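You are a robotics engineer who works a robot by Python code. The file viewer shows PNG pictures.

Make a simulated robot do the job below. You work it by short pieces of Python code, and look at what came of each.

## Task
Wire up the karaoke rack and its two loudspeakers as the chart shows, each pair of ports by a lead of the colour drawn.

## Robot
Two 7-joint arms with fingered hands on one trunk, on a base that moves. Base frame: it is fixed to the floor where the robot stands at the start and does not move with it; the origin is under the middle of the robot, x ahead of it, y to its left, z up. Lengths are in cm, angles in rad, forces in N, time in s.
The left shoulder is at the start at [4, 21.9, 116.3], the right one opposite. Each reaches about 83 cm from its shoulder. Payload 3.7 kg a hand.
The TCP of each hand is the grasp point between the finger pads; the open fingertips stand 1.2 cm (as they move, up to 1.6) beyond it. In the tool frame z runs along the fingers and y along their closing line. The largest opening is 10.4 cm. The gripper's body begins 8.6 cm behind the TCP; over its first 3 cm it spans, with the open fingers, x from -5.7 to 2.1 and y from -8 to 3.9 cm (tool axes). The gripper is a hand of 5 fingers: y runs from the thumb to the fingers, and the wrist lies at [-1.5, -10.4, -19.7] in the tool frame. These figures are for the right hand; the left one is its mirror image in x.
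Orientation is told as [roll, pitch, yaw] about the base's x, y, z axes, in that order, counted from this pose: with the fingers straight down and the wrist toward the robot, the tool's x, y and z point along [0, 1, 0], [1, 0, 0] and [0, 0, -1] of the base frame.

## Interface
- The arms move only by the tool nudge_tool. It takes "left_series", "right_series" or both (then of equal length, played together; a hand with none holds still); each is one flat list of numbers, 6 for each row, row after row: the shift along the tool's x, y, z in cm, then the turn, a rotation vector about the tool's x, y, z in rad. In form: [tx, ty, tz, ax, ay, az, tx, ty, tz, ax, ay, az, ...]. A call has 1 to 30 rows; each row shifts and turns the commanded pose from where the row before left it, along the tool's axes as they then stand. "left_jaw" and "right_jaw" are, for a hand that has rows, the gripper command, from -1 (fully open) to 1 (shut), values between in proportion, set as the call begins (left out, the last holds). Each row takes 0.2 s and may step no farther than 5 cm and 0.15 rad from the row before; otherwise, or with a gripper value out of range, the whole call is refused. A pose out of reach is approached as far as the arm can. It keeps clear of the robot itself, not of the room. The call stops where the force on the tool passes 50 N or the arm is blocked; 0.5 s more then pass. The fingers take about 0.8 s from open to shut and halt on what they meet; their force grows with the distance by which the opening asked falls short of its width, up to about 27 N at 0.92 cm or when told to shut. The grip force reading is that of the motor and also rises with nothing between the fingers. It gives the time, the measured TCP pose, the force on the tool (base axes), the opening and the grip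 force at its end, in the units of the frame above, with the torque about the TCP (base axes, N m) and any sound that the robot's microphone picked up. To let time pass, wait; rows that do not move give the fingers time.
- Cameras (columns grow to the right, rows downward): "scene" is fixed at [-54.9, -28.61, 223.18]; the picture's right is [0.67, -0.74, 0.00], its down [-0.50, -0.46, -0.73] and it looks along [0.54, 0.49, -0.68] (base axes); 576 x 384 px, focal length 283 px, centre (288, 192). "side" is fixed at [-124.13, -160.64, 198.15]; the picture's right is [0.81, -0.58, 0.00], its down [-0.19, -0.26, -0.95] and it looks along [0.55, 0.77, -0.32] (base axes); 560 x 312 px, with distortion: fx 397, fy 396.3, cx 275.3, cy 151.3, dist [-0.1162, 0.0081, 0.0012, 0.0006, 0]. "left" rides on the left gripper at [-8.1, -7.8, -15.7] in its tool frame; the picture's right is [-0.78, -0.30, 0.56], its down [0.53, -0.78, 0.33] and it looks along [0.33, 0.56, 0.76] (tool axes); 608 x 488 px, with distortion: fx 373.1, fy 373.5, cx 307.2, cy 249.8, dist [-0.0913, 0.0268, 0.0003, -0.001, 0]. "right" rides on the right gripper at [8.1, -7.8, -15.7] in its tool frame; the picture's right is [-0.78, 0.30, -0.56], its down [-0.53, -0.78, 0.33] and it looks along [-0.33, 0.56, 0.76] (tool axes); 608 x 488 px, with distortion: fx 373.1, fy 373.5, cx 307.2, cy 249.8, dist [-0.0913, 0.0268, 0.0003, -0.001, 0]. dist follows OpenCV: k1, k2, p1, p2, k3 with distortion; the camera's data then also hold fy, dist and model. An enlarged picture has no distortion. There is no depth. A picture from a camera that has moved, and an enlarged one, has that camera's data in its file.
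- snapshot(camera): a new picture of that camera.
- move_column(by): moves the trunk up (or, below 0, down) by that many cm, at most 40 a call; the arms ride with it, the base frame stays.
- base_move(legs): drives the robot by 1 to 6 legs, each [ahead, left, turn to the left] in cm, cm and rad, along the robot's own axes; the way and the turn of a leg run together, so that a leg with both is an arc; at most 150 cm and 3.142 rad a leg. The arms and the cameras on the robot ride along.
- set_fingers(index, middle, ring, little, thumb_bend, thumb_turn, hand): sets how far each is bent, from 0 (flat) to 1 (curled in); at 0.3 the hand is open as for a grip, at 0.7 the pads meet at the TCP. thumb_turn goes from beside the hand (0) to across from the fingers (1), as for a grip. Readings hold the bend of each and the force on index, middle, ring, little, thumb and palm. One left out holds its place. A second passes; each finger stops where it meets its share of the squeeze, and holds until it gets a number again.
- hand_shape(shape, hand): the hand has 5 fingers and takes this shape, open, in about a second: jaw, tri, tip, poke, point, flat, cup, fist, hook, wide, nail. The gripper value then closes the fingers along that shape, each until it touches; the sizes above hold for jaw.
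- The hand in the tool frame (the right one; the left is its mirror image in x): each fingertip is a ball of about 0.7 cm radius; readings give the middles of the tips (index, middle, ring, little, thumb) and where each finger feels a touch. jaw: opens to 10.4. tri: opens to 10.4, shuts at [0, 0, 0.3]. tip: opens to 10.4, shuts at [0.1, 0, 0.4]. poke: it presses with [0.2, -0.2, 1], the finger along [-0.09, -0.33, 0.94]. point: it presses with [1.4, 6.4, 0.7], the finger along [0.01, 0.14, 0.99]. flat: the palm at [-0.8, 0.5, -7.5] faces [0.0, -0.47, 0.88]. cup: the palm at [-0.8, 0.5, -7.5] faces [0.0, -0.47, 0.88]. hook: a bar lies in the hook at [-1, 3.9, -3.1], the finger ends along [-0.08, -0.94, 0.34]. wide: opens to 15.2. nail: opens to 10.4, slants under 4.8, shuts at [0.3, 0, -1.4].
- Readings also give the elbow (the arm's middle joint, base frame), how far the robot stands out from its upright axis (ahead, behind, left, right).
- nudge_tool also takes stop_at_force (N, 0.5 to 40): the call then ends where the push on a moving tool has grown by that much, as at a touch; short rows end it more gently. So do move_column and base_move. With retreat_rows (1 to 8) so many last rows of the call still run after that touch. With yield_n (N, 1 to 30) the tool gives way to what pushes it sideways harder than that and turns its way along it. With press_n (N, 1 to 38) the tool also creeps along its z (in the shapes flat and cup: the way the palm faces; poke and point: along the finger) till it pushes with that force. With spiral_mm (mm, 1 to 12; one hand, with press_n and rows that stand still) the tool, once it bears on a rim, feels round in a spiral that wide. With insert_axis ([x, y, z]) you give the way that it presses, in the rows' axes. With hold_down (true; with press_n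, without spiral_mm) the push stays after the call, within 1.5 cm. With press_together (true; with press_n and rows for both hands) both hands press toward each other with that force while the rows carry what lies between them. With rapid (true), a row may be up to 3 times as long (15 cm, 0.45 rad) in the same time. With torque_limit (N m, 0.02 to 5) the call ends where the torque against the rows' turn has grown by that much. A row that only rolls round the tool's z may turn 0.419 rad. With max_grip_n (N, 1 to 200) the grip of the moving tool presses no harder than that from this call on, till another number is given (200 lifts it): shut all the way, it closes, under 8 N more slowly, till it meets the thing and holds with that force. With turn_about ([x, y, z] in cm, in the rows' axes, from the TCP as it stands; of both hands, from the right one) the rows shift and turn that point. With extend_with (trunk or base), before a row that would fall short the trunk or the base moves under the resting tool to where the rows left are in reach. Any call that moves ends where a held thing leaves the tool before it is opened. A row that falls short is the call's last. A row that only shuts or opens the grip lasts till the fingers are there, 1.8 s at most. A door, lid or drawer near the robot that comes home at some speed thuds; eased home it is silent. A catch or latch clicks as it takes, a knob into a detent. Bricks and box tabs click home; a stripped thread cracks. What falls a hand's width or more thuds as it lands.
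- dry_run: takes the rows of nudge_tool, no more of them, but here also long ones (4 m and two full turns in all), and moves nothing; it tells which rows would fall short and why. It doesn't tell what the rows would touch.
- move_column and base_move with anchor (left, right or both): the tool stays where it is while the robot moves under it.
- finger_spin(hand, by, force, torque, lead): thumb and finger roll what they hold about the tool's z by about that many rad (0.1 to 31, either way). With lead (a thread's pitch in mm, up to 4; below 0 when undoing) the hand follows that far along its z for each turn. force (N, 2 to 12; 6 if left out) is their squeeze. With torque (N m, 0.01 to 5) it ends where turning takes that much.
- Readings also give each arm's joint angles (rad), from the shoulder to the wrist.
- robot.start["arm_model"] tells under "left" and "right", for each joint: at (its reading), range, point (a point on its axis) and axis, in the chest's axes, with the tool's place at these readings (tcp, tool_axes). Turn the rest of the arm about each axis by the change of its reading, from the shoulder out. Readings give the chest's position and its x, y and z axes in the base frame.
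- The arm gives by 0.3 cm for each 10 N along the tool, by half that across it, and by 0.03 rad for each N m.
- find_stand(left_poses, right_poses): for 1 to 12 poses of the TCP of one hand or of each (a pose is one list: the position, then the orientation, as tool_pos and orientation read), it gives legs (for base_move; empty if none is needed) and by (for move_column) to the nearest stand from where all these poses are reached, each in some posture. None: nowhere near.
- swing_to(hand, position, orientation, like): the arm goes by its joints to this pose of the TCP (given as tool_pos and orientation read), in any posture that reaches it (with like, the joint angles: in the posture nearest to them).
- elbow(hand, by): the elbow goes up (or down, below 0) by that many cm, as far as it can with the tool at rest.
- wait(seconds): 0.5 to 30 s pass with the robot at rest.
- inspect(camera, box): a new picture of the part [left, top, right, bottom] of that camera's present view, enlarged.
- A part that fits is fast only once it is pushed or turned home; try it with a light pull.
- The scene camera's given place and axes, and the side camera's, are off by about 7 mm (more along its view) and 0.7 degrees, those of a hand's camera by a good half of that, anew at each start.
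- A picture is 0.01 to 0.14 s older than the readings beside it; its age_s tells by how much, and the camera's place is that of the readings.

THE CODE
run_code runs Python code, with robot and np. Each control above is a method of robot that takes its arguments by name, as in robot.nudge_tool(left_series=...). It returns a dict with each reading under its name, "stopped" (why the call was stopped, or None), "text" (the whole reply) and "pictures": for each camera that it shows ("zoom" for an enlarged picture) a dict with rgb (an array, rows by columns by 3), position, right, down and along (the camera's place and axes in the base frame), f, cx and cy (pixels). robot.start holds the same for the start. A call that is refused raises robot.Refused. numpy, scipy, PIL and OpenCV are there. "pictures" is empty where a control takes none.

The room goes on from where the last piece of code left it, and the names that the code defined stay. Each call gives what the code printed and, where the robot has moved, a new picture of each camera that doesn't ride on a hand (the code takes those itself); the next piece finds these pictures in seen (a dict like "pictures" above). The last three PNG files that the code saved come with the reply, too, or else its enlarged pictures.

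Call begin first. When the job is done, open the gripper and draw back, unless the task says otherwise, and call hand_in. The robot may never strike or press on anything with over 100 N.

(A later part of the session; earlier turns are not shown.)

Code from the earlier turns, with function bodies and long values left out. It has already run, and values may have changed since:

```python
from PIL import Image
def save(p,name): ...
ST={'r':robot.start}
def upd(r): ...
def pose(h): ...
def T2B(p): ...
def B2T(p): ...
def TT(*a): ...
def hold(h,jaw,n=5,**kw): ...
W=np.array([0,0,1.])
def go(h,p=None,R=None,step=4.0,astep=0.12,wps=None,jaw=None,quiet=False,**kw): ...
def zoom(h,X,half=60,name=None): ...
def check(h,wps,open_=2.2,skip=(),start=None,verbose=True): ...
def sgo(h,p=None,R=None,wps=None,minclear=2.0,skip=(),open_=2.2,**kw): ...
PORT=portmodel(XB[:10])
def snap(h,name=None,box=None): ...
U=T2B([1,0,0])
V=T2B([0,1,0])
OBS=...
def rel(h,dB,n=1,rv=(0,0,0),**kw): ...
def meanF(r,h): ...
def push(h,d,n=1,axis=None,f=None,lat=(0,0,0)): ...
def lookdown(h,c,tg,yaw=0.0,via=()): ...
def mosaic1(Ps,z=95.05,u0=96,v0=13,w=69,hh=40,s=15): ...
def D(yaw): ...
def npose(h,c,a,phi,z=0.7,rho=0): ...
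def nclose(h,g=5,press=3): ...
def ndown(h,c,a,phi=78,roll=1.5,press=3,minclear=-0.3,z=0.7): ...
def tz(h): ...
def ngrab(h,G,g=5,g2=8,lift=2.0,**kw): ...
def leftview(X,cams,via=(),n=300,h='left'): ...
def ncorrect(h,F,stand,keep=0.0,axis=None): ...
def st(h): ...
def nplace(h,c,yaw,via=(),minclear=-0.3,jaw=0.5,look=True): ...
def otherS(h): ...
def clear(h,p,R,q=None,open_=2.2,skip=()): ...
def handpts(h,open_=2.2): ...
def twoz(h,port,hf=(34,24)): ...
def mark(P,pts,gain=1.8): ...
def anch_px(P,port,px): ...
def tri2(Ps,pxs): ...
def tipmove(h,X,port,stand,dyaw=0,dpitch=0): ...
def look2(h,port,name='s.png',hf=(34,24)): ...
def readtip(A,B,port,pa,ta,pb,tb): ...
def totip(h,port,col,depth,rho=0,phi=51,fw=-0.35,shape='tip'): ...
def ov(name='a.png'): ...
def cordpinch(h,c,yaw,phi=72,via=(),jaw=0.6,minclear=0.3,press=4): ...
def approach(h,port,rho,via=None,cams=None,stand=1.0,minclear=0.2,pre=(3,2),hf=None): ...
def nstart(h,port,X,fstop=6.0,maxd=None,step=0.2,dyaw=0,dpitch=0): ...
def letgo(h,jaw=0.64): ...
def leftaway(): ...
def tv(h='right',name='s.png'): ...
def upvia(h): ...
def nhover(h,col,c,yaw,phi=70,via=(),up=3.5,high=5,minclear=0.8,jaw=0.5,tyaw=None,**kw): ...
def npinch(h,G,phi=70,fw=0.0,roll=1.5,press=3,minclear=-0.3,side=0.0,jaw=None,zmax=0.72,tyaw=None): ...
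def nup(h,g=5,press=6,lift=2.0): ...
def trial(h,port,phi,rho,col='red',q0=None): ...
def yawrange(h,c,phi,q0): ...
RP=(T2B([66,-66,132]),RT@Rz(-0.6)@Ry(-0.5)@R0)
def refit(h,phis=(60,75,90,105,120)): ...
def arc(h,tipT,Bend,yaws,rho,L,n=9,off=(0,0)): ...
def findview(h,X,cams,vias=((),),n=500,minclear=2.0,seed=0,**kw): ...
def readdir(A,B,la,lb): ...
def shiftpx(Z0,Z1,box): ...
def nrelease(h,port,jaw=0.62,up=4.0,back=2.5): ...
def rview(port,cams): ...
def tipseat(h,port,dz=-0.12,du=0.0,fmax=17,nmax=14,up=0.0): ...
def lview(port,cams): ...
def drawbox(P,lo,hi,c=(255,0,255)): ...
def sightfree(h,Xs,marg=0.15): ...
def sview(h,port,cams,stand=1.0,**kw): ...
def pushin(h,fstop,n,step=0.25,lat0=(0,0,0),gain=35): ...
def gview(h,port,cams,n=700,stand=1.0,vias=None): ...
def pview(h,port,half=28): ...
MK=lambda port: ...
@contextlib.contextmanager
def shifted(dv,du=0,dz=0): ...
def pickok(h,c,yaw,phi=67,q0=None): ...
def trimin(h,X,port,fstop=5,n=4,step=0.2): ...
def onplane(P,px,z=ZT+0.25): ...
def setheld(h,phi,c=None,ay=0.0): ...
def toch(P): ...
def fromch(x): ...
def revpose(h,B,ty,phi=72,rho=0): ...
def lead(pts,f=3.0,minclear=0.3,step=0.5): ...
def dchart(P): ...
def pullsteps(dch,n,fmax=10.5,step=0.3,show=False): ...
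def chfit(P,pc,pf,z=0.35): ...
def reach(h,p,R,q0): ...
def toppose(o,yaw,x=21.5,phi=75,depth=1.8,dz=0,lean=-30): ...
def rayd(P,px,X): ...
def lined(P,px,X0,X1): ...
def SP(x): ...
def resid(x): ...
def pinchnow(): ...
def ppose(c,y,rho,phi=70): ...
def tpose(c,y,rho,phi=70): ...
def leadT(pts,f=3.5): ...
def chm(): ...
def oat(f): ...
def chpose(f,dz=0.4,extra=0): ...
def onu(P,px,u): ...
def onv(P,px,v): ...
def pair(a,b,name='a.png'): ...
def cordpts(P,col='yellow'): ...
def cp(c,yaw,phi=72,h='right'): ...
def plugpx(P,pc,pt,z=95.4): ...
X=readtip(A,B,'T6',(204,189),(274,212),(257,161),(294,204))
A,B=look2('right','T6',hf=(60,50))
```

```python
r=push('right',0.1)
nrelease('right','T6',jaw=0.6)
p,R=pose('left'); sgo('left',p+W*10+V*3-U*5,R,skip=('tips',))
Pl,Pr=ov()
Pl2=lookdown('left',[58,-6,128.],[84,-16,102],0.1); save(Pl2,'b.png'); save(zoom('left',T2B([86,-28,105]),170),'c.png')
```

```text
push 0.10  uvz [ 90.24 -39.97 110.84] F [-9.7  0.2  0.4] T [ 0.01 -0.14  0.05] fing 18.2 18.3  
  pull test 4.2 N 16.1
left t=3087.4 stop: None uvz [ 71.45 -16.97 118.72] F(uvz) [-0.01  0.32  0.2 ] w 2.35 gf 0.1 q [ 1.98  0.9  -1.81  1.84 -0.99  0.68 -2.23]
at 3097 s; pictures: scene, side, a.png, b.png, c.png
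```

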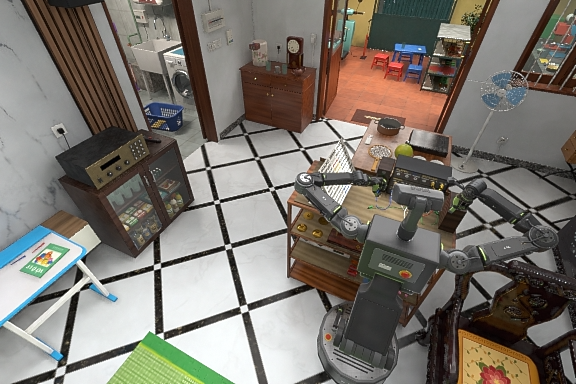

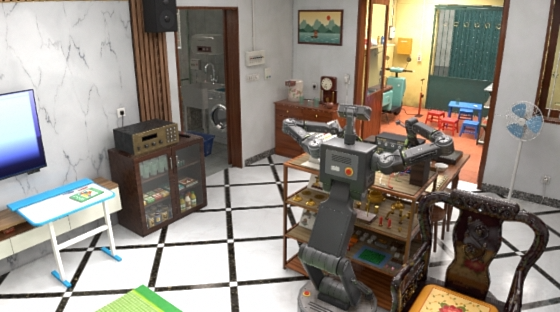

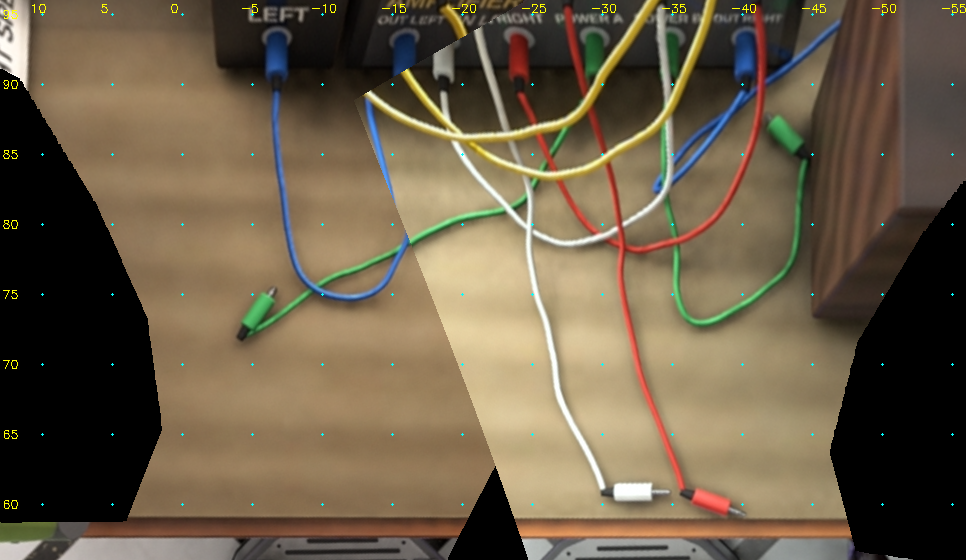

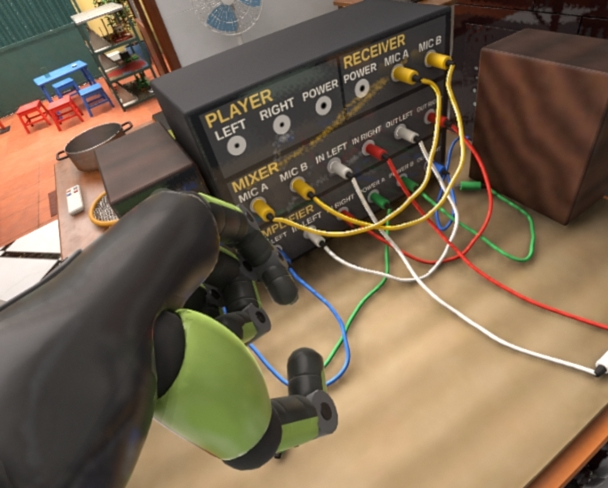

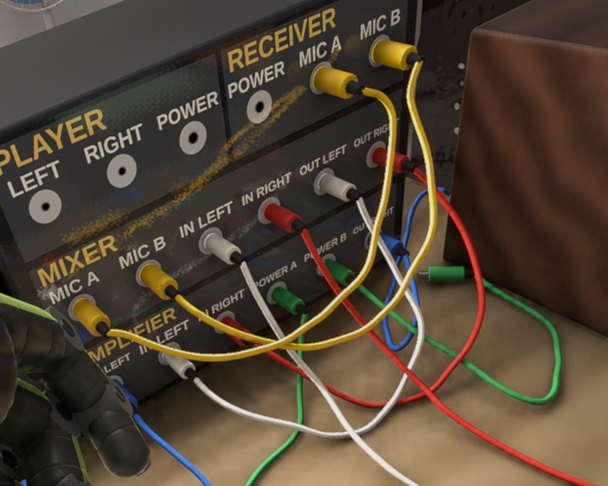

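```python
keep=dict(OBS)
cols={'T1':'white','T2':'red','T3':'green','T4':'green'}
for port in cols:
    for k in cols:
        X=B2T(PORT[k]); OBS.pop('p'+k,None)
        if k!=port: OBS['p'+k]=([X[0]-3.0,X[1]-.6,X[2]-.6],[X[0],X[1]+.6,X[2]+.6])
    for h,rhos,q0 in (('left',(0,-10,-20,-30,-45),np.array([1.99,0.23,-2.15,1.37,-1.44,1.19,-0.25])),('right',(0,10,20,30),np.array([2.,0.28,-2.06,1.32,-1.7,1.68,-0.43]))):
        print(port,h,[(rho,)+(lambda t:(t[0][:2],t[1],float(t[2])))(trial(h,port,67,rho,cols[port],q0)) for rho in rhos])
OBS.clear(); OBS.update(keep)
qL=np.array([1.6,0.2,-1.9,2.0,-2.0,1.2,-0.6]); qR=np.array([1.64,0.17,-1.97,2.04,-2.46,1.32,-0.45])
for c in [(61,-32),(60.3,-37.7),(66,-42),(66,-46),(73,-37),(73.5,-5.3)]:
    print(c,'L',[(y,pickok('left',c,y,64,qL)) for y in (0,-35,-60,-90,-110,-135)]); print('     R',[(y,pickok('right',c,y,64,qR)) for y in (-30,0,30,60,90,120,150)])
```

```text
T1 left [(0, (0.5, 'pT2'), 0.29, 0.0), (-10, (0.8, 'spkL'), 0.37, 0.0), (-20, (0.6, 'spkL'), 0.45, 0.0), (-30, (0.6, 'spkL'), 0.53, 0.0), (-45, (0.6, 'spkL'), 0.65, 0.0)]
T1 right [(0, (0.5, 'pT2'), 0.05, 12.61), (10, (-0.2, 'pT2'), 0.02, 17.29), (20, (-0.6, 'pT2'), 0.02, 12.09), (30, (-1.3, 'pT2'), 0.02, 0.96)]
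T2 left [(0, (0.5, 'pT1'), 0.1, 0.0), (-10, (-0.2, 'pT1'), 0.23, 0.0), (-20, (-0.6, 'pT1'), 0.35, 0.0), (-30, (-1.3, 'pT1'), 0.46, 0.0), (-45, (-1.0, 'pT1'), 0.61, 0.0)]
T2 right [(0, (0.5, 'pT3'), 0.02, 14.14), (10, (-0.2, 'pT3'), 0.02, 6.8), (20, (-0.6, 'pT3'), 0.14, 0.0), (30, (-1.3, 'pT3'), 0.29, 0.0)]
T3 left [(0, (0.5, 'pT2'), 0.02, 8.73), (-10, (-0.2, 'pT2'), 0.02, 6.69), (-20, (-0.6, 'pT2'), 0.14, 0.0), (-30, (-1.3, 'pT2'), 0.29, 0.0), (-45, (-1.0, 'pT2'), 0.46, 0.0)]
T3 right [(0, (0.5, 'pT4'), 0.09, 0.0), (10, (-0.2, 'pT4'), 0.23, 0.0), (20, (-0.6, 'pT4'), 0.35, 0.0), (30, (-1.3, 'pT4'), 0.47, 0.0)]
T4 left [(0, (0.4, 'pT5'), 0.03, 11.6), (-10, (-0.2, 'pT3'), 0.02, 6.83), (-20, (-0.6, 'pT3'), 0.02, 7.61), (-30, (-1.3, 'pT3'), 0.02, 0.0), (-45, (-1.0, 'pT3'), 0.29, 0.0)]
T4 right [(0, (0.4, 'pT5'), 0.27, 0.0), (10, (-0.3, 'pT5'), 0.35, 0.0), (20, (-0.7, 'pT5'), 0.43, 0.0), (30, (-1.4, 'pT5'), 0.52, 0.0)]
(61, -32) L [(0, (-1, 10.0)), (-35, (0.09, 14.9)), (-60, (0.27, 16.1)), (-90, (0.22, 13.0)), (-110, (0.3, 5.6)), (-135, (0.58, 6.3))]
     R [(-30, (0.29, 14.2)), (0, (0.35, 14.0)), (30, (0.18, 12.2)), (60, (0.03, 8.0)), (90, (0.07, -4.1)), (120, (0.26, 2.1)), (150, (-1, 3.7))]
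(60.3, -37.7) L [(0, (-1, 7.9)), (-35, (-1, 13.4)), (-60, (0.12, 12.1)), (-90, (0.3, 10.0)), (-110, (0.3, 8.9)), (-135, (0.66, 8.6))]
     R [(-30, (0.31, 12.8)), (0, (0.28, 12.4)), (30, (0.05, 10.2)), (60, (-1, 2.9)), (90, (0.04, -1.9)), (120, (0.26, 2.2)), (150, (-1, 4.9))]
(66, -42) L [(0, (-1, 1.6)), (-35, (-1, 6.3)), (-60, (0.09, 5.1)), (-90, (0.34, 3.0)), (-110, (0.43, 1.8)), (-135, (0.49, 2.0))]
     R [(-30, (0.28, 6.6)), (0, (0.31, 6.0)), (30, (0.16, 4.2)), (60, (0.09, 1.4)), (90, (0.25, 1.0)), (120, (-1, -0.1)), (150, (-1, -1.4))]
(66, -46) L [(0, (-1, 1.2)), (-35, (-1, 4.3)), (-60, (-1, 2.5)), (-90, (0.21, 1.1)), (-110, (0.34, 1.2)), (-135, (0.37, -0.2))]
     R [(-30, (0.26, 4.1)), (0, (0.27, 6.0)), (30, (0.13, 4.2)), (60, (0.12, 1.2)), (90, (0.29, 1.2)), (120, (-1, -1.0)), (150, (-1, -1.8))]
(73, -37) L [(0, (-1, -1.4)), (-35, (0.07, 2.1)), (-60, (0.27, 5.3)), (-90, (0.39, 6.9)), (-110, (0.6, 5.8)), (-135, (0.29, 3.9))]
     R [(-30, (0.24, 4.0)), (0, (0.34, 2.2)), (30, (0.44, 2.4)), (60, (0.2, -0.1)), (90, (0.48, -1.3)), (120, (-1, -2.5)), (150, (-1, -7.5))]
(73.5, -5.3) L [(0, (0.35, 12.2)), (-35, (0.34, 5.2)), (-60, (0.22, 6.5)), (-90, (0.55, 4.6)), (-110, (0.32, 2.3)), (-135, (-1, 0.4))]
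     R [(-30, (-1, 3.0)), (0, (-1, 9.6)), (30, (-1, 12.5)), (60, (0.18, 10.4)), (90, (0.41, 8.5)), (120, (0.51, 7.0)), (150, (-1, 6.4))]
at 3097 s; pictures: none, as the robot has not moved
```

```python
sgo('right',*RP)
for c,y in [((73,-37.5),-85),((73.2,-38.3),-75),((73,-37),-95)]:
    pg,Rg=npose('left',T2B([c[0],c[1],95]),D(y),72)
    via=[(T2B([64,-22,116]),Rg)]
    check('left',via+[(pg+W*7,Rg),(pg,Rg)],skip=('tips','table'),open_=1.8)
pg,Rg=npose('left',T2B([72.8,-37.5,95]),D(-85),72)
sgo('left',wps=[(T2B([64,-22,116]),Rg),(pg+W*9-U*3,Rg)],skip=('tips',),minclear=1.0); upd(robot.wait(seconds=0.5))
P=snap('left'); save(P,'a.png'); Image.fromarray(mosaic1([P],s=20,u0=92,v0=-20,w=36,hh=36)).save('b.png')
```

```text
right t=3098.8 stop: None uvz [ 65.94 -65.98 131.8 ] F(uvz) [-0.61 -0.96 -0.5 ] w 2.36 gf 0.1 q [ 2.6   1.39 -1.81  2.16 -2.11  1.76 -2.05]
check left clear (6.5, 'spkR', 'hand', 9) margin 0.21 err 0.00 q [ 1.56 -0.02 -1.89  1.55 -2.33  1.13 -1.09]
check left clear (5.1, 'spkR', 'cam', 50) margin 0.19 err 0.00 q [ 1.58 -0.12 -1.92  1.48 -2.28  1.23 -0.93]
check left clear (6.6, 'spkR', 'hand', 4) margin 0.24 err 0.00 q [ 1.51  0.06 -1.84  1.58 -2.35  1.02 -1.31]
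left t=3101.6 stop: None uvz [ 69.94 -37.84 103.  ] F(uvz) [-0.64  0.3   0.1 ] w 2.35 gf 0.1 q [ 1.94 -0.04 -1.95  1.73 -2.04  1.08 -0.96]
at 3102 s; pictures: scene, side, a.png, b.png
```

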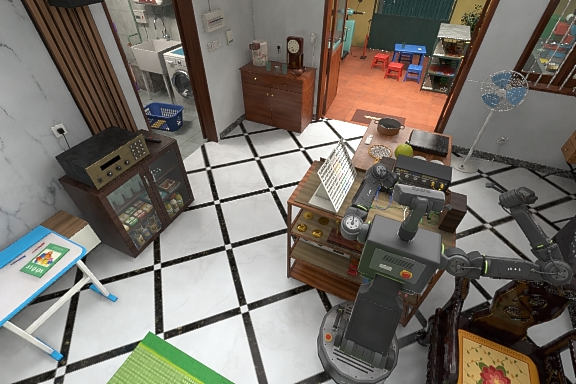

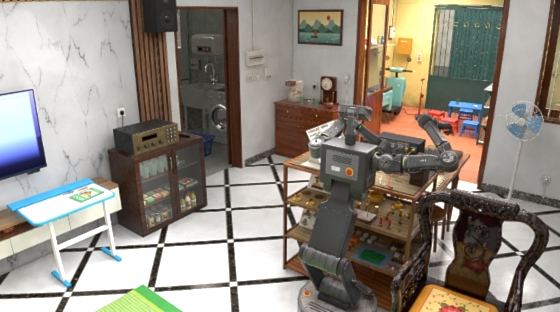

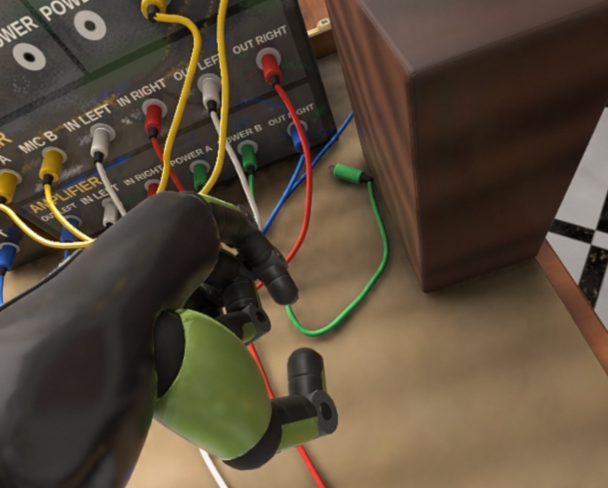

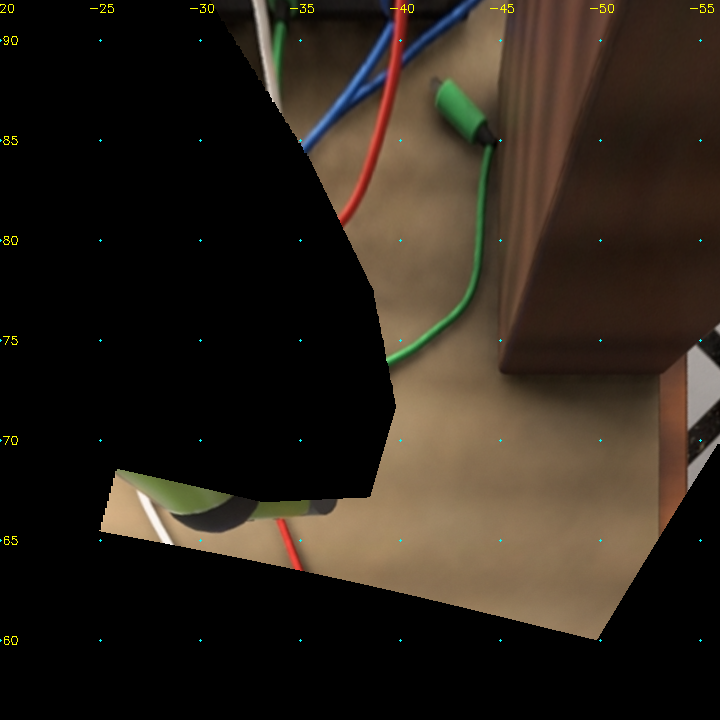

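```python
for px in [(300,328),(315,333),(330,326),(345,313)]: print(onplane(P,px,94.85).round(2))
def cordcage(h,c,yaw,phi=72,jaw=0.62,via=(),minclear=0.3):
    r=hold(h,jaw,n=4,max_grip_n=200); cB=T2B([c[0],c[1],95]); pg,Rg=npose(h,cB,D(yaw),phi)
    sgo(h,wps=list(via)+[(pg+W*4,Rg),(pg+W*2,Rg)],minclear=minclear,skip=('tips','table'),quiet=True,open_=1.8,step=2)
    ndown(h,cB,D(yaw),phi=phi,roll=2.5,minclear=minclear-0.5)
    for k in range(5):
        r=upd(robot.wait(seconds=0.5))
        if meanF(r,h)[2]>2.5: break
        rel(h,-W*0.12)
    tz(h); P=zoom(h,cB,90); nclose(h,g=8,press=5); r=rel(h,W*1.5,3); upd(robot.wait(seconds=0.5)); st(h)
    return [P,zoom(h,cB+W,130)]
c_=onplane(P,(330,326),94.85)
Ps=cordcage('left',c_,-70); pair(Ps[0]['rgb'],Ps[1]['rgb'])
```

```text
[ 73.84 -35.65  94.85]
[ 73.12 -36.67  94.85]
[ 73.28 -37.87  94.85]
[ 73.88 -39.19  94.85]
  down: tips z-ZT [0.55 0.53] F [ 0.1 -0.4  0.9] [0.0, 0.0, 0.0, 0.1, 0.8, 0.0]
  tips z-ZT [0.47 0.47] F [-0.6  0.9  4.3] [0.1, 0.1, 0.0, 0.0, 4.3, 0.0] [None, None, None, None, [0.21, -1.91, -0.81]]
  closed  [0.0, 0.1, 0.1, 0.1, 5.8, 0.0] 0.01 [0.41 0.48]
   0.1 0.0 [-0.53, 0.17, -1.31] [-0.29, -1.16, -1.57] F [-0.2  0.2 -0.1] gf 3.2 w 0.01 [0.77, 0.98, 1.0, 1.0, 0.5, 1.0]
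at 3119 s; pictures: scene, side, a.png
```

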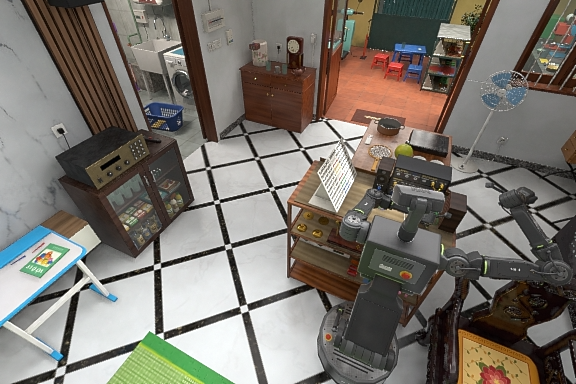

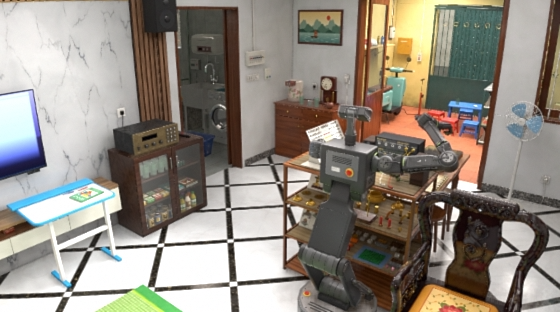

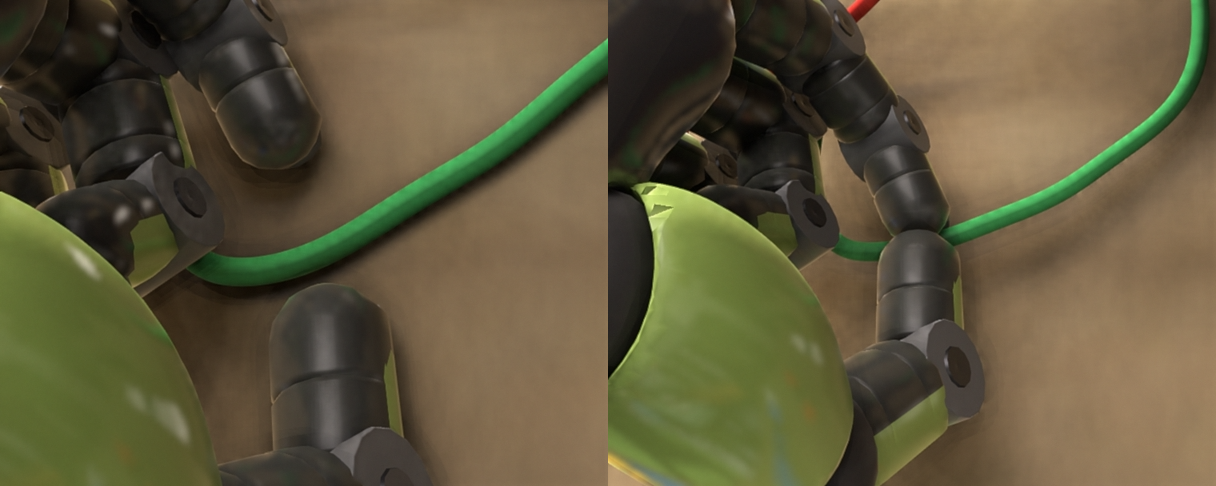

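```python
L_=lambda c,y: cp(c,y,72,'left')
r=go('left',wps=[L_((71.5,-38.8,2),-85),L_((68,-40,2),-105)],step=0.5,astep=0.04,stop_at_force=3); upd(robot.wait(seconds=0.5)); st('left')
P=snap('left'); save(P,'a.png')
```

```text
left t=3121.3 stop: stopped in row 10 (left hand): the force on the tool changed by as much as was asked; the commanded pose now lies on the row's line, as far along as the tool got uvz [ 71.38 -39.16  96.  ] F(uvz) [ 1.11 -0.13 -1.  ] w 0.01 gf 5.0 q [ 1.4   0.01 -1.64  1.62 -2.44  1.31 -1.28]
   | stopped in row 10 (left hand): the force on the tool changed by as much as was asked; the commanded pose now lies on the row's line, as far along as the tool got
   0.0 0.0 [-0.68, 0.27, -1.27] [-0.32, -1.11, -1.54] F [1.6 0.1 0.3] gf 3.8 w 0.01 [0.77, 0.99, 1.0, 1.0, 0.5, 1.0]
at 3122 s; pictures: scene, side, a.png
```

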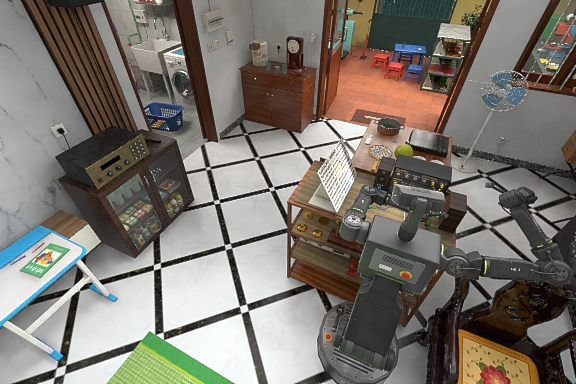

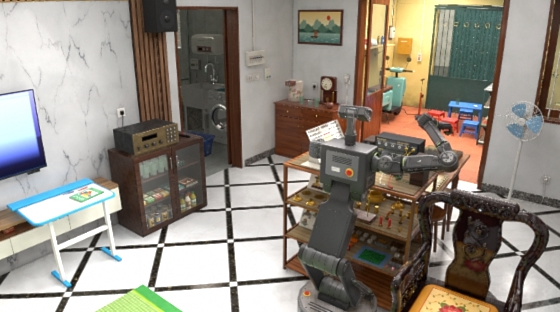

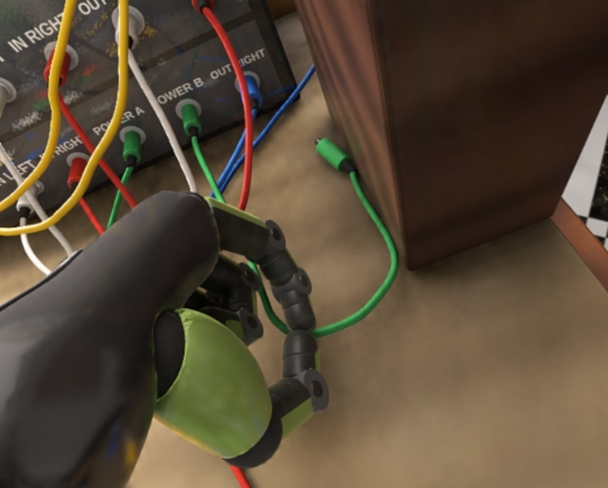

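```python
r=go('left',wps=[L_((72,-37,2),-90),L_((71.8,-33.5,1.5),-100)],step=0.5,astep=0.04,stop_at_force=3); upd(robot.wait(seconds=0.5)); st('left')
P1=snap('left')
r=go('left',*L_((71.8,-33.5,0.7),-100),step=0.5,stop_at_force=3); hold('left',0.55,n=4,max_grip_n=200); rel('left',W*5-U*1.5-V*2,5); upd(robot.wait(seconds=0.5))
P=snap('left'); pair(P1['rgb'],P['rgb'])
```

```text
left t=3124.6 stop: None uvz [ 72.32 -33.41  95.51] F(uvz) [-0.2   0.38 -0.6 ] w 0.01 gf 3.5 q [ 1.42  0.24 -1.66  1.74 -2.37  1.09 -1.53]
   0.1 0.1 [-0.68, 0.27, -1.27] [-0.32, -1.11, -1.54] F [-0.1 -0.  -0.1] gf 4.1 w 0.01 [0.77, 0.98, 1.0, 1.0, 0.5, 1.0]
left t=3125.9 stop: None uvz [ 72.21 -33.49  94.61] F(uvz) [-0.39 -0.93  0.2 ] w 0.01 gf 3.5 q [ 1.4   0.24 -1.66  1.73 -2.39  1.09 -1.52]
at 3129 s; pictures: scene, side, a.png
```

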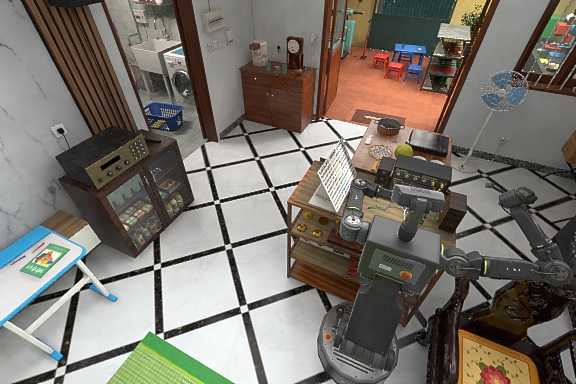

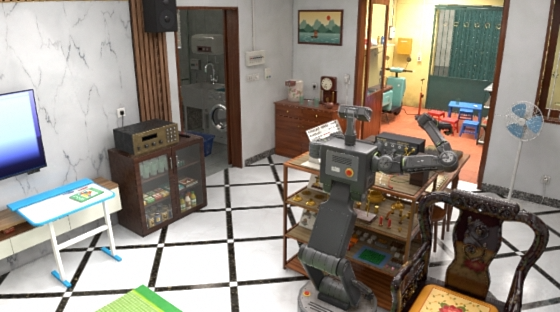

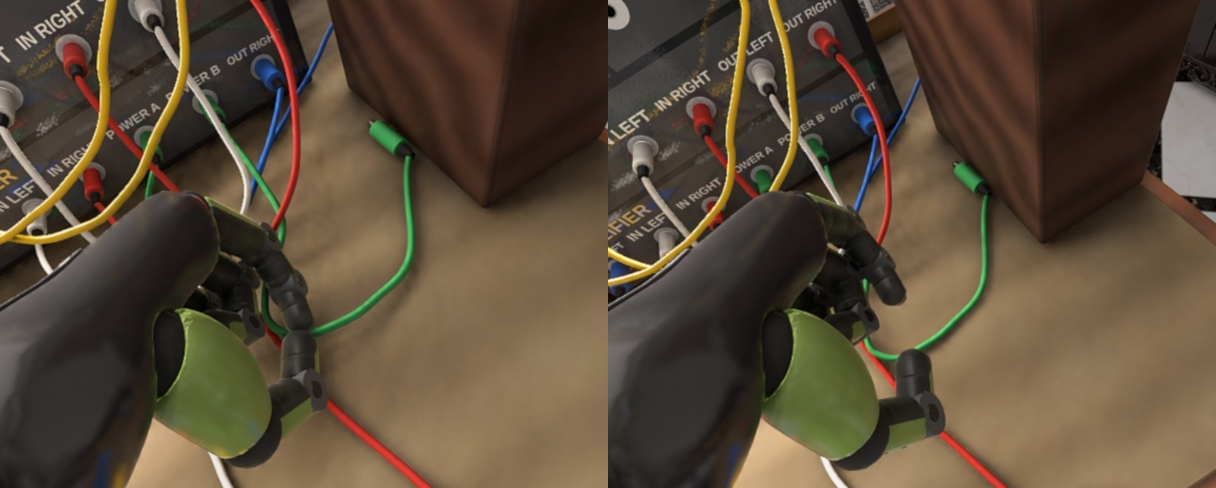

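```python
for px in [(285,358),(320,343),(345,324),(368,298),(376,265),(376,230),(380,195),(348,163)]: print(px,onplane(P,px,94.87).round(1))
for c,y in [((73,-39.3),-55),((73.8,-40.2),-45),((75,-41),-35),((75,-41),-50)]:
    pg,Rg=npose('left',T2B([c[0],c[1],95]),D(y),72)
    check('left',[(pg+W*5,Rg),(pg,Rg)],skip=('tips','table'),open_=1.8)
```

```text
(285, 358) [ 72.1 -33.1  94.9]
(320, 343) [ 71.7 -35.5  94.9]
(345, 324) [ 71.9 -37.4  94.9]
(368, 298) [ 72.6 -39.6  94.9]
(376, 265) [ 74.2 -41.2  94.9]
(376, 230) [ 76.6 -42.7  94.9]
(380, 195) [ 78.9 -44.6  94.9]
(348, 163) [ 83.3 -44.4  94.9]
check left clear (2.9, 'spkR', 'cam', 50) margin 0.12 err 0.00 q [ 1.6  -0.28 -1.93  1.33 -2.14  1.44 -0.68]
check left clear (0.8, 'spkR', 'cam', 50) margin 0.02 err 0.00 q [ 1.57 -0.38 -1.92  1.15 -2.09  1.52 -0.63]
check left clear (-1.7, 'spkR', 'cam', 50) margin 0.02 err 7.89 q [ 1.48 -0.38 -1.84  0.92 -2.15  1.63 -0.64]
check left clear (0.3, 'spkR', 'cam', 50) margin 0.03 err 0.00 q [ 1.56 -0.37 -1.91  1.12 -2.13  1.46 -0.73]
at 3129 s; pictures: none, as the robot has not moved
```

```python
Ps=cordcage('left',(72.5,-39.4),-63)
r=go('left',wps=[L_((69,-38.5,2.5),-80),L_((66.5,-37.5,5),-100),L_((66.5,-38,9),-115)],step=0.5,astep=0.04,stop_at_force=3); upd(robot.wait(seconds=1)); st('left')
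P=snap('left'); pair(Ps[1]['rgb'],P['rgb'])
```

```text
down: tips z-ZT [0.48 0.48] F [ 0.8 -0.5  1.5] [0.0, 0.1, 0.0, 0.0, 2.0, 0.0]
  tips z-ZT [0.49 0.45] F [-0.3 -0.1  3.4] [0.0, 0.0, 0.0, 0.0, 3.7, 0.0] [None, None, None, None, [0.18, -1.97, -0.8]]
  closed  [0.0, 0.0, 0.0, 0.1, 4.3, 0.0] 0.0 [0.46 0.45]
   0.1 0.1 [-0.48, 0.32, -1.28] [-0.34, -1.07, -1.46] F [-0.2  0.4 -0.2] gf 3.5 w 0.0 [0.76, 0.98, 1.0, 1.0, 0.5, 1.0]
left t=3146.8 stop: None uvz [ 66.74 -38.21 103.08] F(uvz) [0.68 0.84 0.5 ] w 0.0 gf 3.4 q [ 1.58  0.17 -1.58  1.8  -2.13  1.09 -1.71]
   0.0 0.0 [-0.48, 0.32, -1.28] [-0.34, -1.07, -1.46] F [ 0.6 -0.2 -0.1] gf 3.7 w 0.0 [0.76, 0.98, 1.0, 1.0, 0.5, 1.0]
at 3148 s; pictures: scene, side, a.png
```

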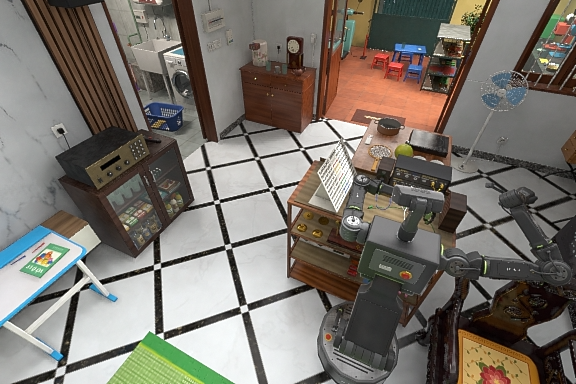

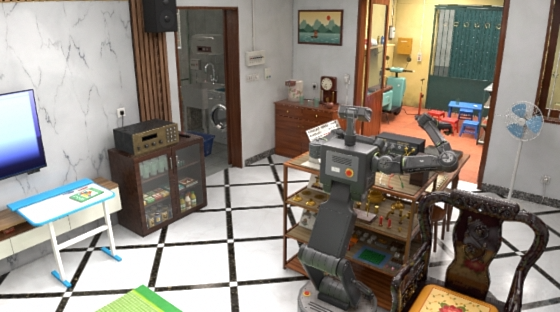

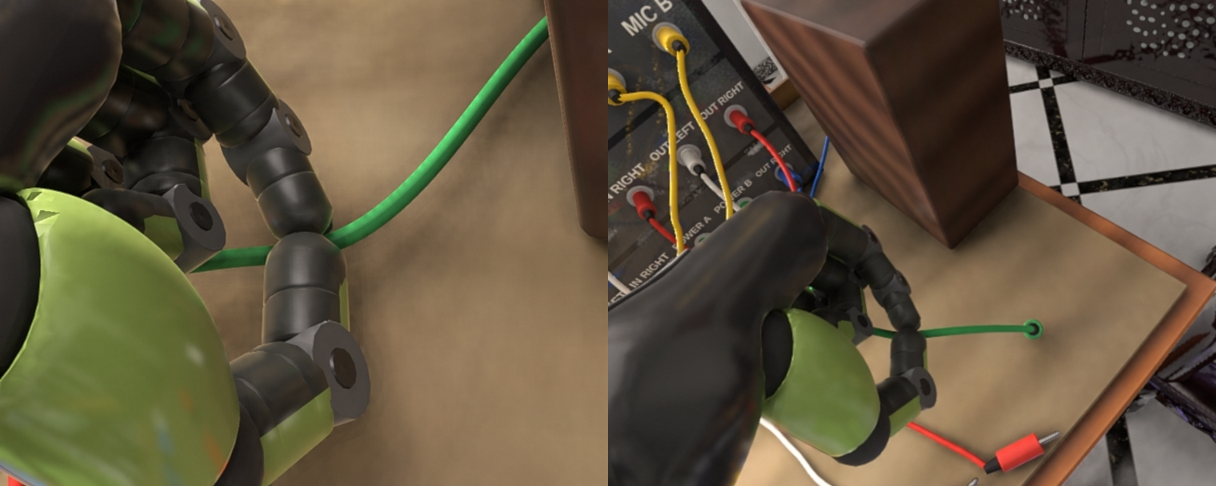

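```python
for z in (97,99,101): print(onplane(P,(425,329),z).round(1))
Pr=lookdown('right',[60,-62,122.],[70,-52,97],0.3) if False else None
r=go('left',wps=[L_((67.3,-39,9),-108)],step=0.5,astep=0.04,stop_at_force=3); upd(robot.wait(seconds=1.5))
P0=snap('left'); print(onplane(P0,(425,329),100).round(1))
r=go('left',wps=[L_((67.3,-38.5,6.5),-108),L_((67.4,-37,4),-108),L_((67.5,-35.5,1.2),-108)],step=0.4,astep=0.04,stop_at_force=3); upd(robot.wait(seconds=1))
P=snap('left'); pair(P0['rgb'],P['rgb'])
```

```text
[ 64.  -43.7  97. ]
[ 63.6 -43.2  99. ]
[ 63.2 -42.7 101. ]
left t=3149.0 stop: None uvz [ 67.69 -39.22 102.93] F(uvz) [ 0.18  0.57 -1.2 ] w 0.0 gf 3.7 q [ 1.58  0.11 -1.59  1.76 -2.17  1.16 -1.58]
[ 64.9 -44.2 100. ]
left t=3155.7 stop: None uvz [ 68.06 -35.65  95.14] F(uvz) [-0.26  0.18 -0.7 ] w 0.0 gf 3.9 q [ 1.44  0.22 -1.7   1.82 -2.37  1.05 -1.54]
at 3157 s; pictures: scene, side, a.png
```

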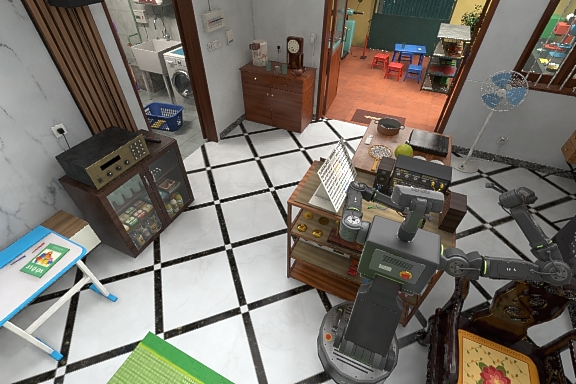

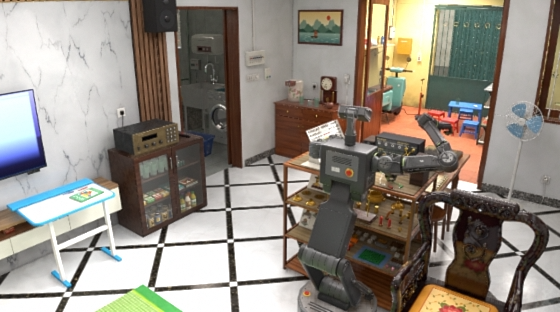

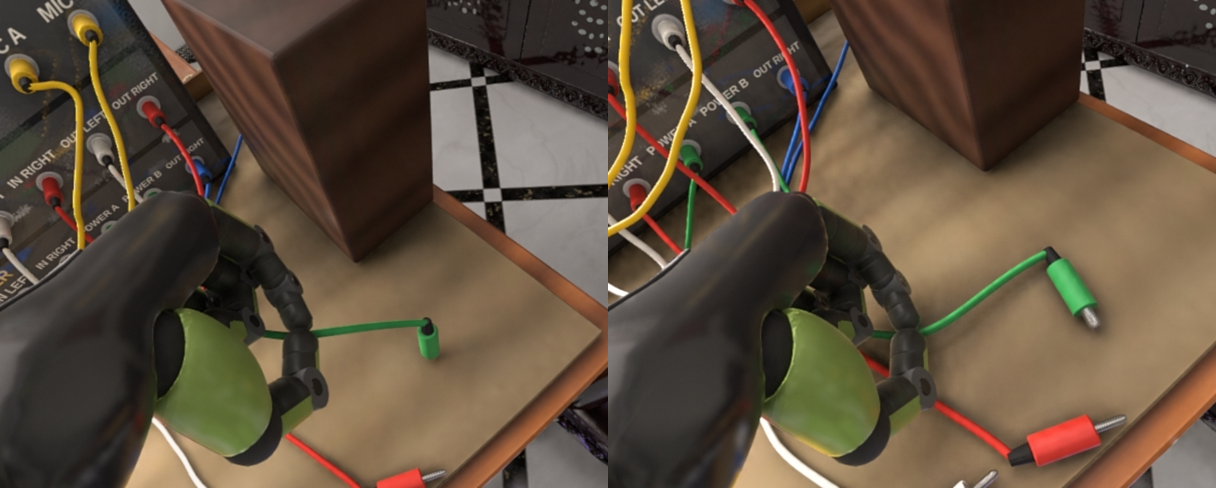

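```python
r=go('left',wps=[L_((67,-33,1.4),-105),L_((66.3,-30.5,1.4),-100)],step=0.4,astep=0.04,stop_at_force=3); upd(robot.wait(seconds=1))
P=snap('left'); save(P,'a.png')
```

```text
left t=3159.9 stop: None uvz [ 66.44 -30.59  95.43] F(uvz) [ 1.57  0.67 -0.3 ] w 0.0 gf 3.7 q [ 1.43  0.34 -1.7   2.01 -2.44  1.2  -1.37]
at 3161 s; pictures: scene, side, a.png
```

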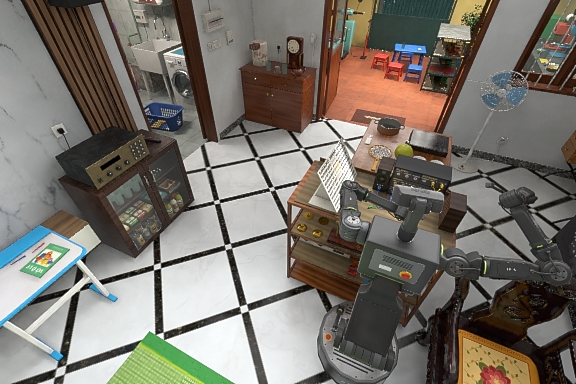

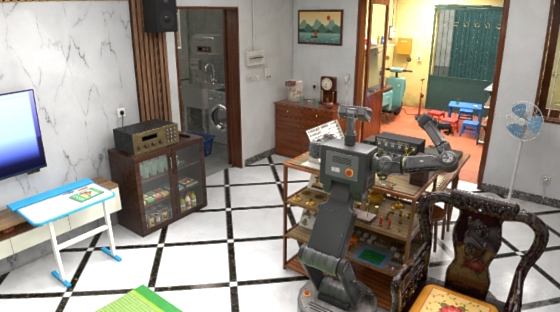

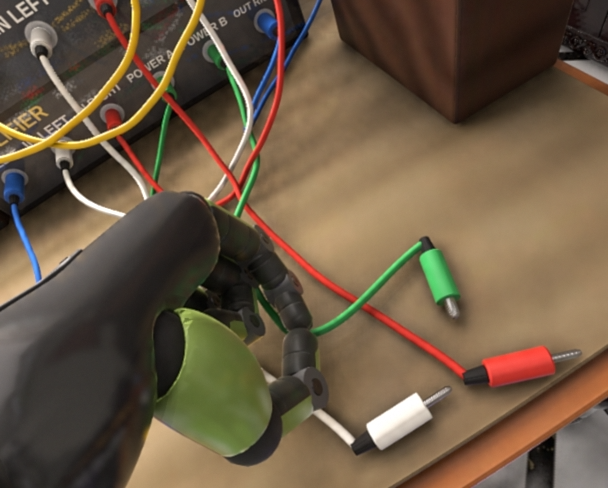

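```python
wps=[L_((67,-34,3),-105),L_((67.5,-38,8),-105),L_((68,-42.5,9),-105)]
check('left',wps,1.3,('tips','table'))
r=go('left',wps=wps,step=0.5,astep=0.04,stop_at_force=3); upd(robot.wait(seconds=5)); P0=snap('left')
r=go('left',wps=[L_((68,-42,7),-105),L_((68,-40,5.3),-105),L_((68,-37.5,4.2),-105)],step=0.4,stop_at_force=3); upd(robot.wait(seconds=0.5)); P1=snap('left')
pair(P0['rgb'],P1['rgb'])
```

```text
check left clear (0.6, 'spkR', 'hand', 5) margin 0.39 err 0.00 q [ 1.68 -0.02 -1.69  1.64 -2.12  1.09 -1.47]
left t=3168.1 stop: None uvz [ 68.45 -42.56 102.88] F(uvz) [-0.58  0.49 -0.5 ] w 0.0 gf 3.8 q [ 1.57 -0.01 -1.58  1.64 -2.2   1.19 -1.53]
left t=3177.4 stop: None uvz [ 68.31 -37.54  98.3 ] F(uvz) [-0.24  0.91  0.4 ] w 0.0 gf 3.8 q [ 1.5   0.15 -1.66  1.78 -2.3   1.13 -1.5 ]
at 3178 s; pictures: scene, side, a.png
```

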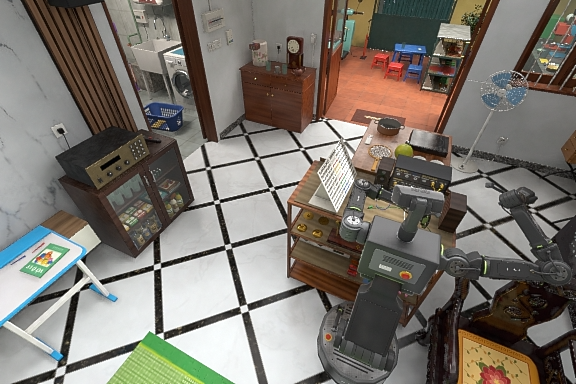

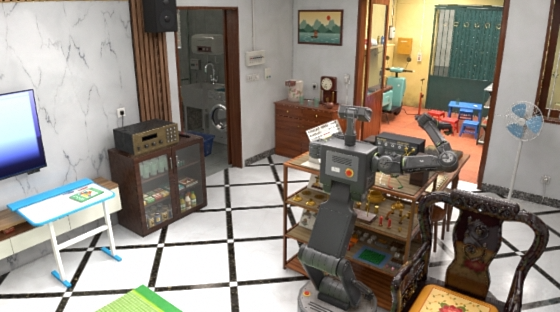

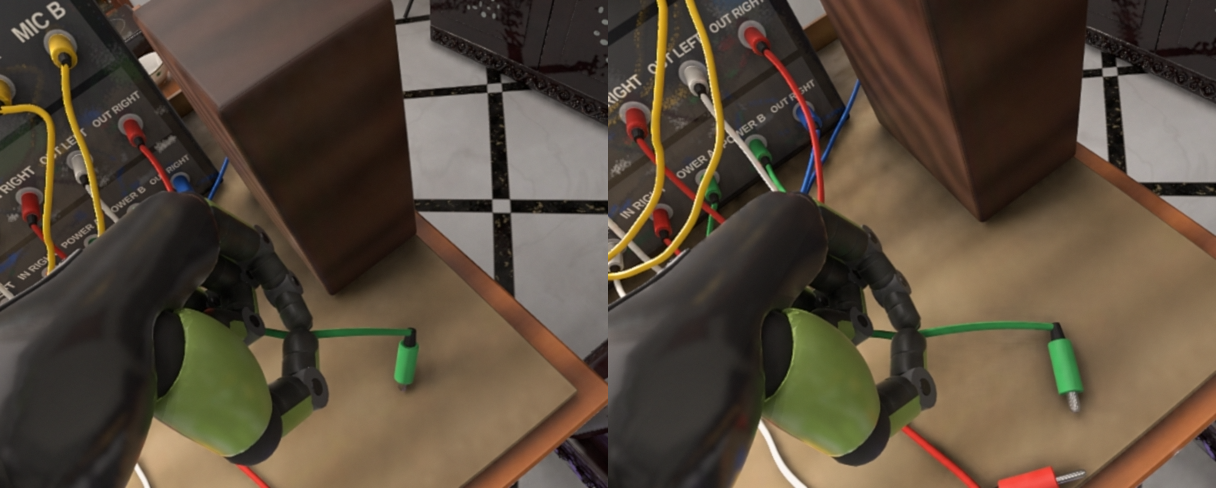

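```python
qL=np.array(ST['r']['left_joint angles'])
for c in [(64,-42),(66,-42),(65,-40)]: print(c,[(y,pickok('left',c,y,64,qL)) for y in (-125,-140,-150,-160)])
wps=[L_((66.5,-35.5,5.5),-85),L_((65.5,-33.5,5),-68),L_((65.5,-33.5,2),-68)]
check('left',wps,1.3,('tips','table'))
r=go('left',wps=wps,step=0.4,astep=0.03,stop_at_force=3); upd(robot.wait(seconds=0.5)); P=snap('left'); save(P,'a.png')
```

```text
(64, -42) [(-125, (0.52, 3.2)), (-140, (0.51, 3.4)), (-150, (0.2, 2.4)), (-160, (-1, 1.3))]
(66, -42) [(-125, (0.51, 1.3)), (-140, (0.5, 1.8)), (-150, (0.11, 1.4)), (-160, (-1, 0.5))]
(65, -40) [(-125, (0.58, 3.1)), (-140, (0.55, 3.1)), (-150, (0.15, 3.5)), (-160, (-1, 2.7))]
check left clear (7.5, 'spkR', 'hand', 5) margin 0.36 err 0.00 q [ 1.74 -0.04 -1.96  1.9  -2.21  1.43 -0.57]
left t=3184.4 stop: None uvz [ 65.9  -33.5   95.78] F(uvz) [0.15 0.16 0.2 ] w 0.0 gf 3.1 q [ 1.42  0.04 -1.7   1.9  -2.44  1.7  -0.81]
at 3185 s; pictures: scene, side, a.png
```

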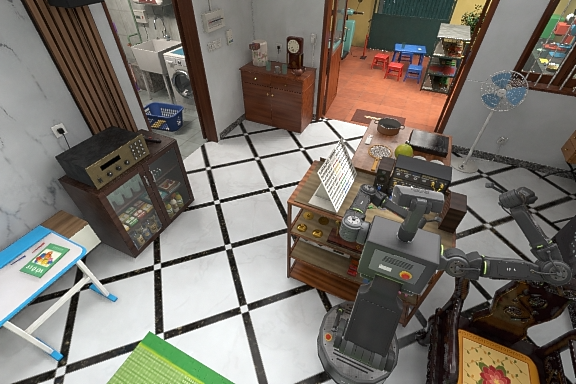

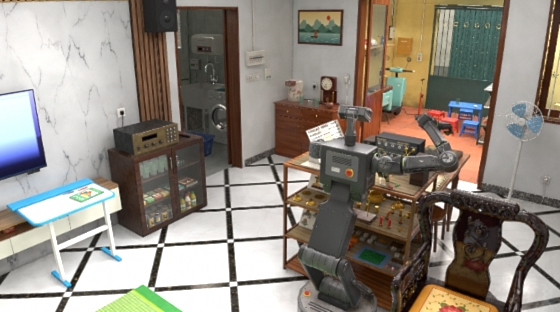

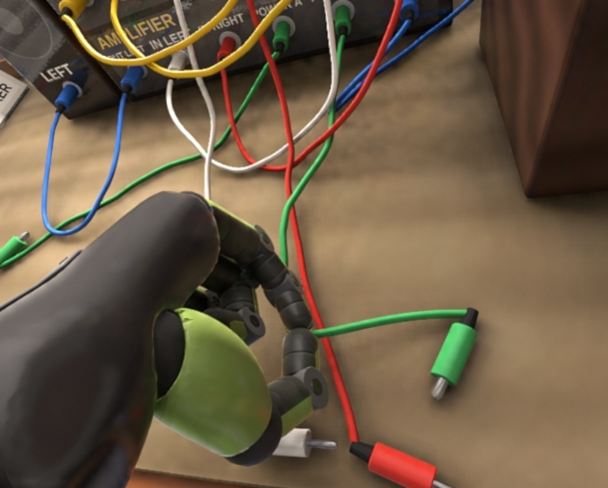

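```python
wps=[L_((66.5,-36,6),-90),L_((67,-39,11.5),-110),L_((67,-43,11.5),-115)]
c=check('left',wps,1.3,('tips','table'))
r=go('left',wps=wps,step=0.4,astep=0.03,stop_at_force=3); upd(robot.wait(seconds=8)); P0=snap('left'); Z0=zoom('left',T2B([64,-48,98]),90)
pair(P0['rgb'],Z0['rgb']); st('left')
```

```text
check left clear (0.4, 'spkR', 'hand', 5) margin 0.41 err 0.00 q [ 1.75  0.01 -1.69  1.63 -1.97  0.97 -1.67]
left t=3194.1 stop: None uvz [ 67.31 -43.05 105.61] F(uvz) [ 2.22  1.09 -0.7 ] w 0.0 gf 8.0 q [ 1.61  0.01 -1.53  1.64 -2.07  1.12 -1.74]
   0.1 0.0 [-0.36, 0.21, -1.46] [-0.14, -0.99, -1.49] F [ 2.4  0.9 -1.2] gf 8.0 w 0.0 [0.77, 1.0, 1.0, 1.0, 0.5, 1.0]
at 3202 s; pictures: scene, side, a.png
```

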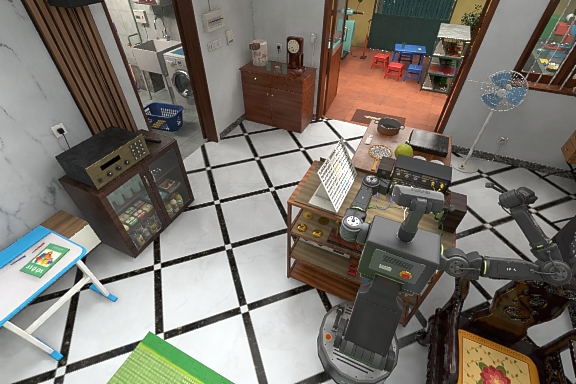

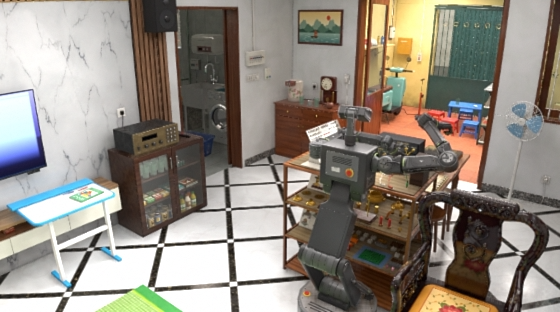

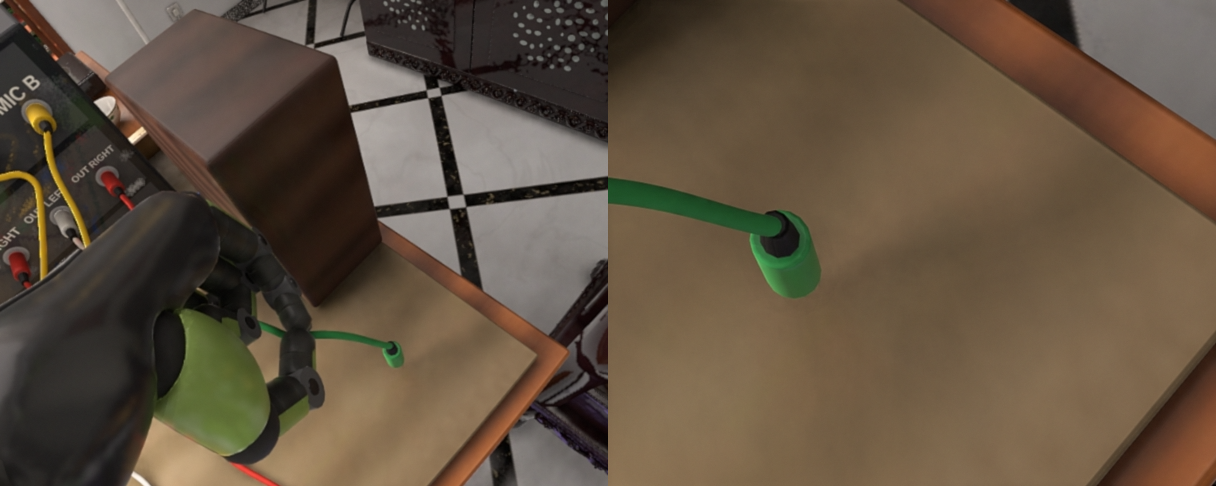

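```python
r=go('left',wps=[L_((67.7,-42.5,10),-115),L_((68.2,-39.5,8),-115),L_((69,-36,5.5),-112)],step=0.35,astep=0.03,stop_at_force=3); upd(robot.wait(seconds=0.5)); P0=snap('left')
r=go('left',wps=[L_((69.2,-34.5,3.2),-112),L_((69.2,-34,1.3),-112)],step=0.35,astep=0.03,stop_at_force=3); upd(robot.wait(seconds=0.5)); P=snap('left')
pair(P0['rgb'],P['rgb']); st('left')
```

```text
left t=3208.6 stop: None uvz [ 69.42 -36.55  99.44] F(uvz) [ 0.29 -0.09  0.7 ] w 0.0 gf 3.7 q [ 1.46  0.21 -1.6   1.75 -2.23  1.04 -1.74]
left t=3212.6 stop: None uvz [ 69.48 -34.22  95.1 ] F(uvz) [-0.59 -0.55  0.3 ] w 0.0 gf 3.5 q [ 1.38  0.27 -1.65  1.77 -2.32  0.98 -1.73]
   0.1 0.1 [-0.55, 0.14, -1.37] [-0.18, -1.0, -1.43] F [-0.3  0.1  0.2] gf 3.1 w 0.0 [0.77, 0.98, 1.0, 1.0, 0.5, 1.0]
at 3213 s; pictures: scene, side, a.png
```

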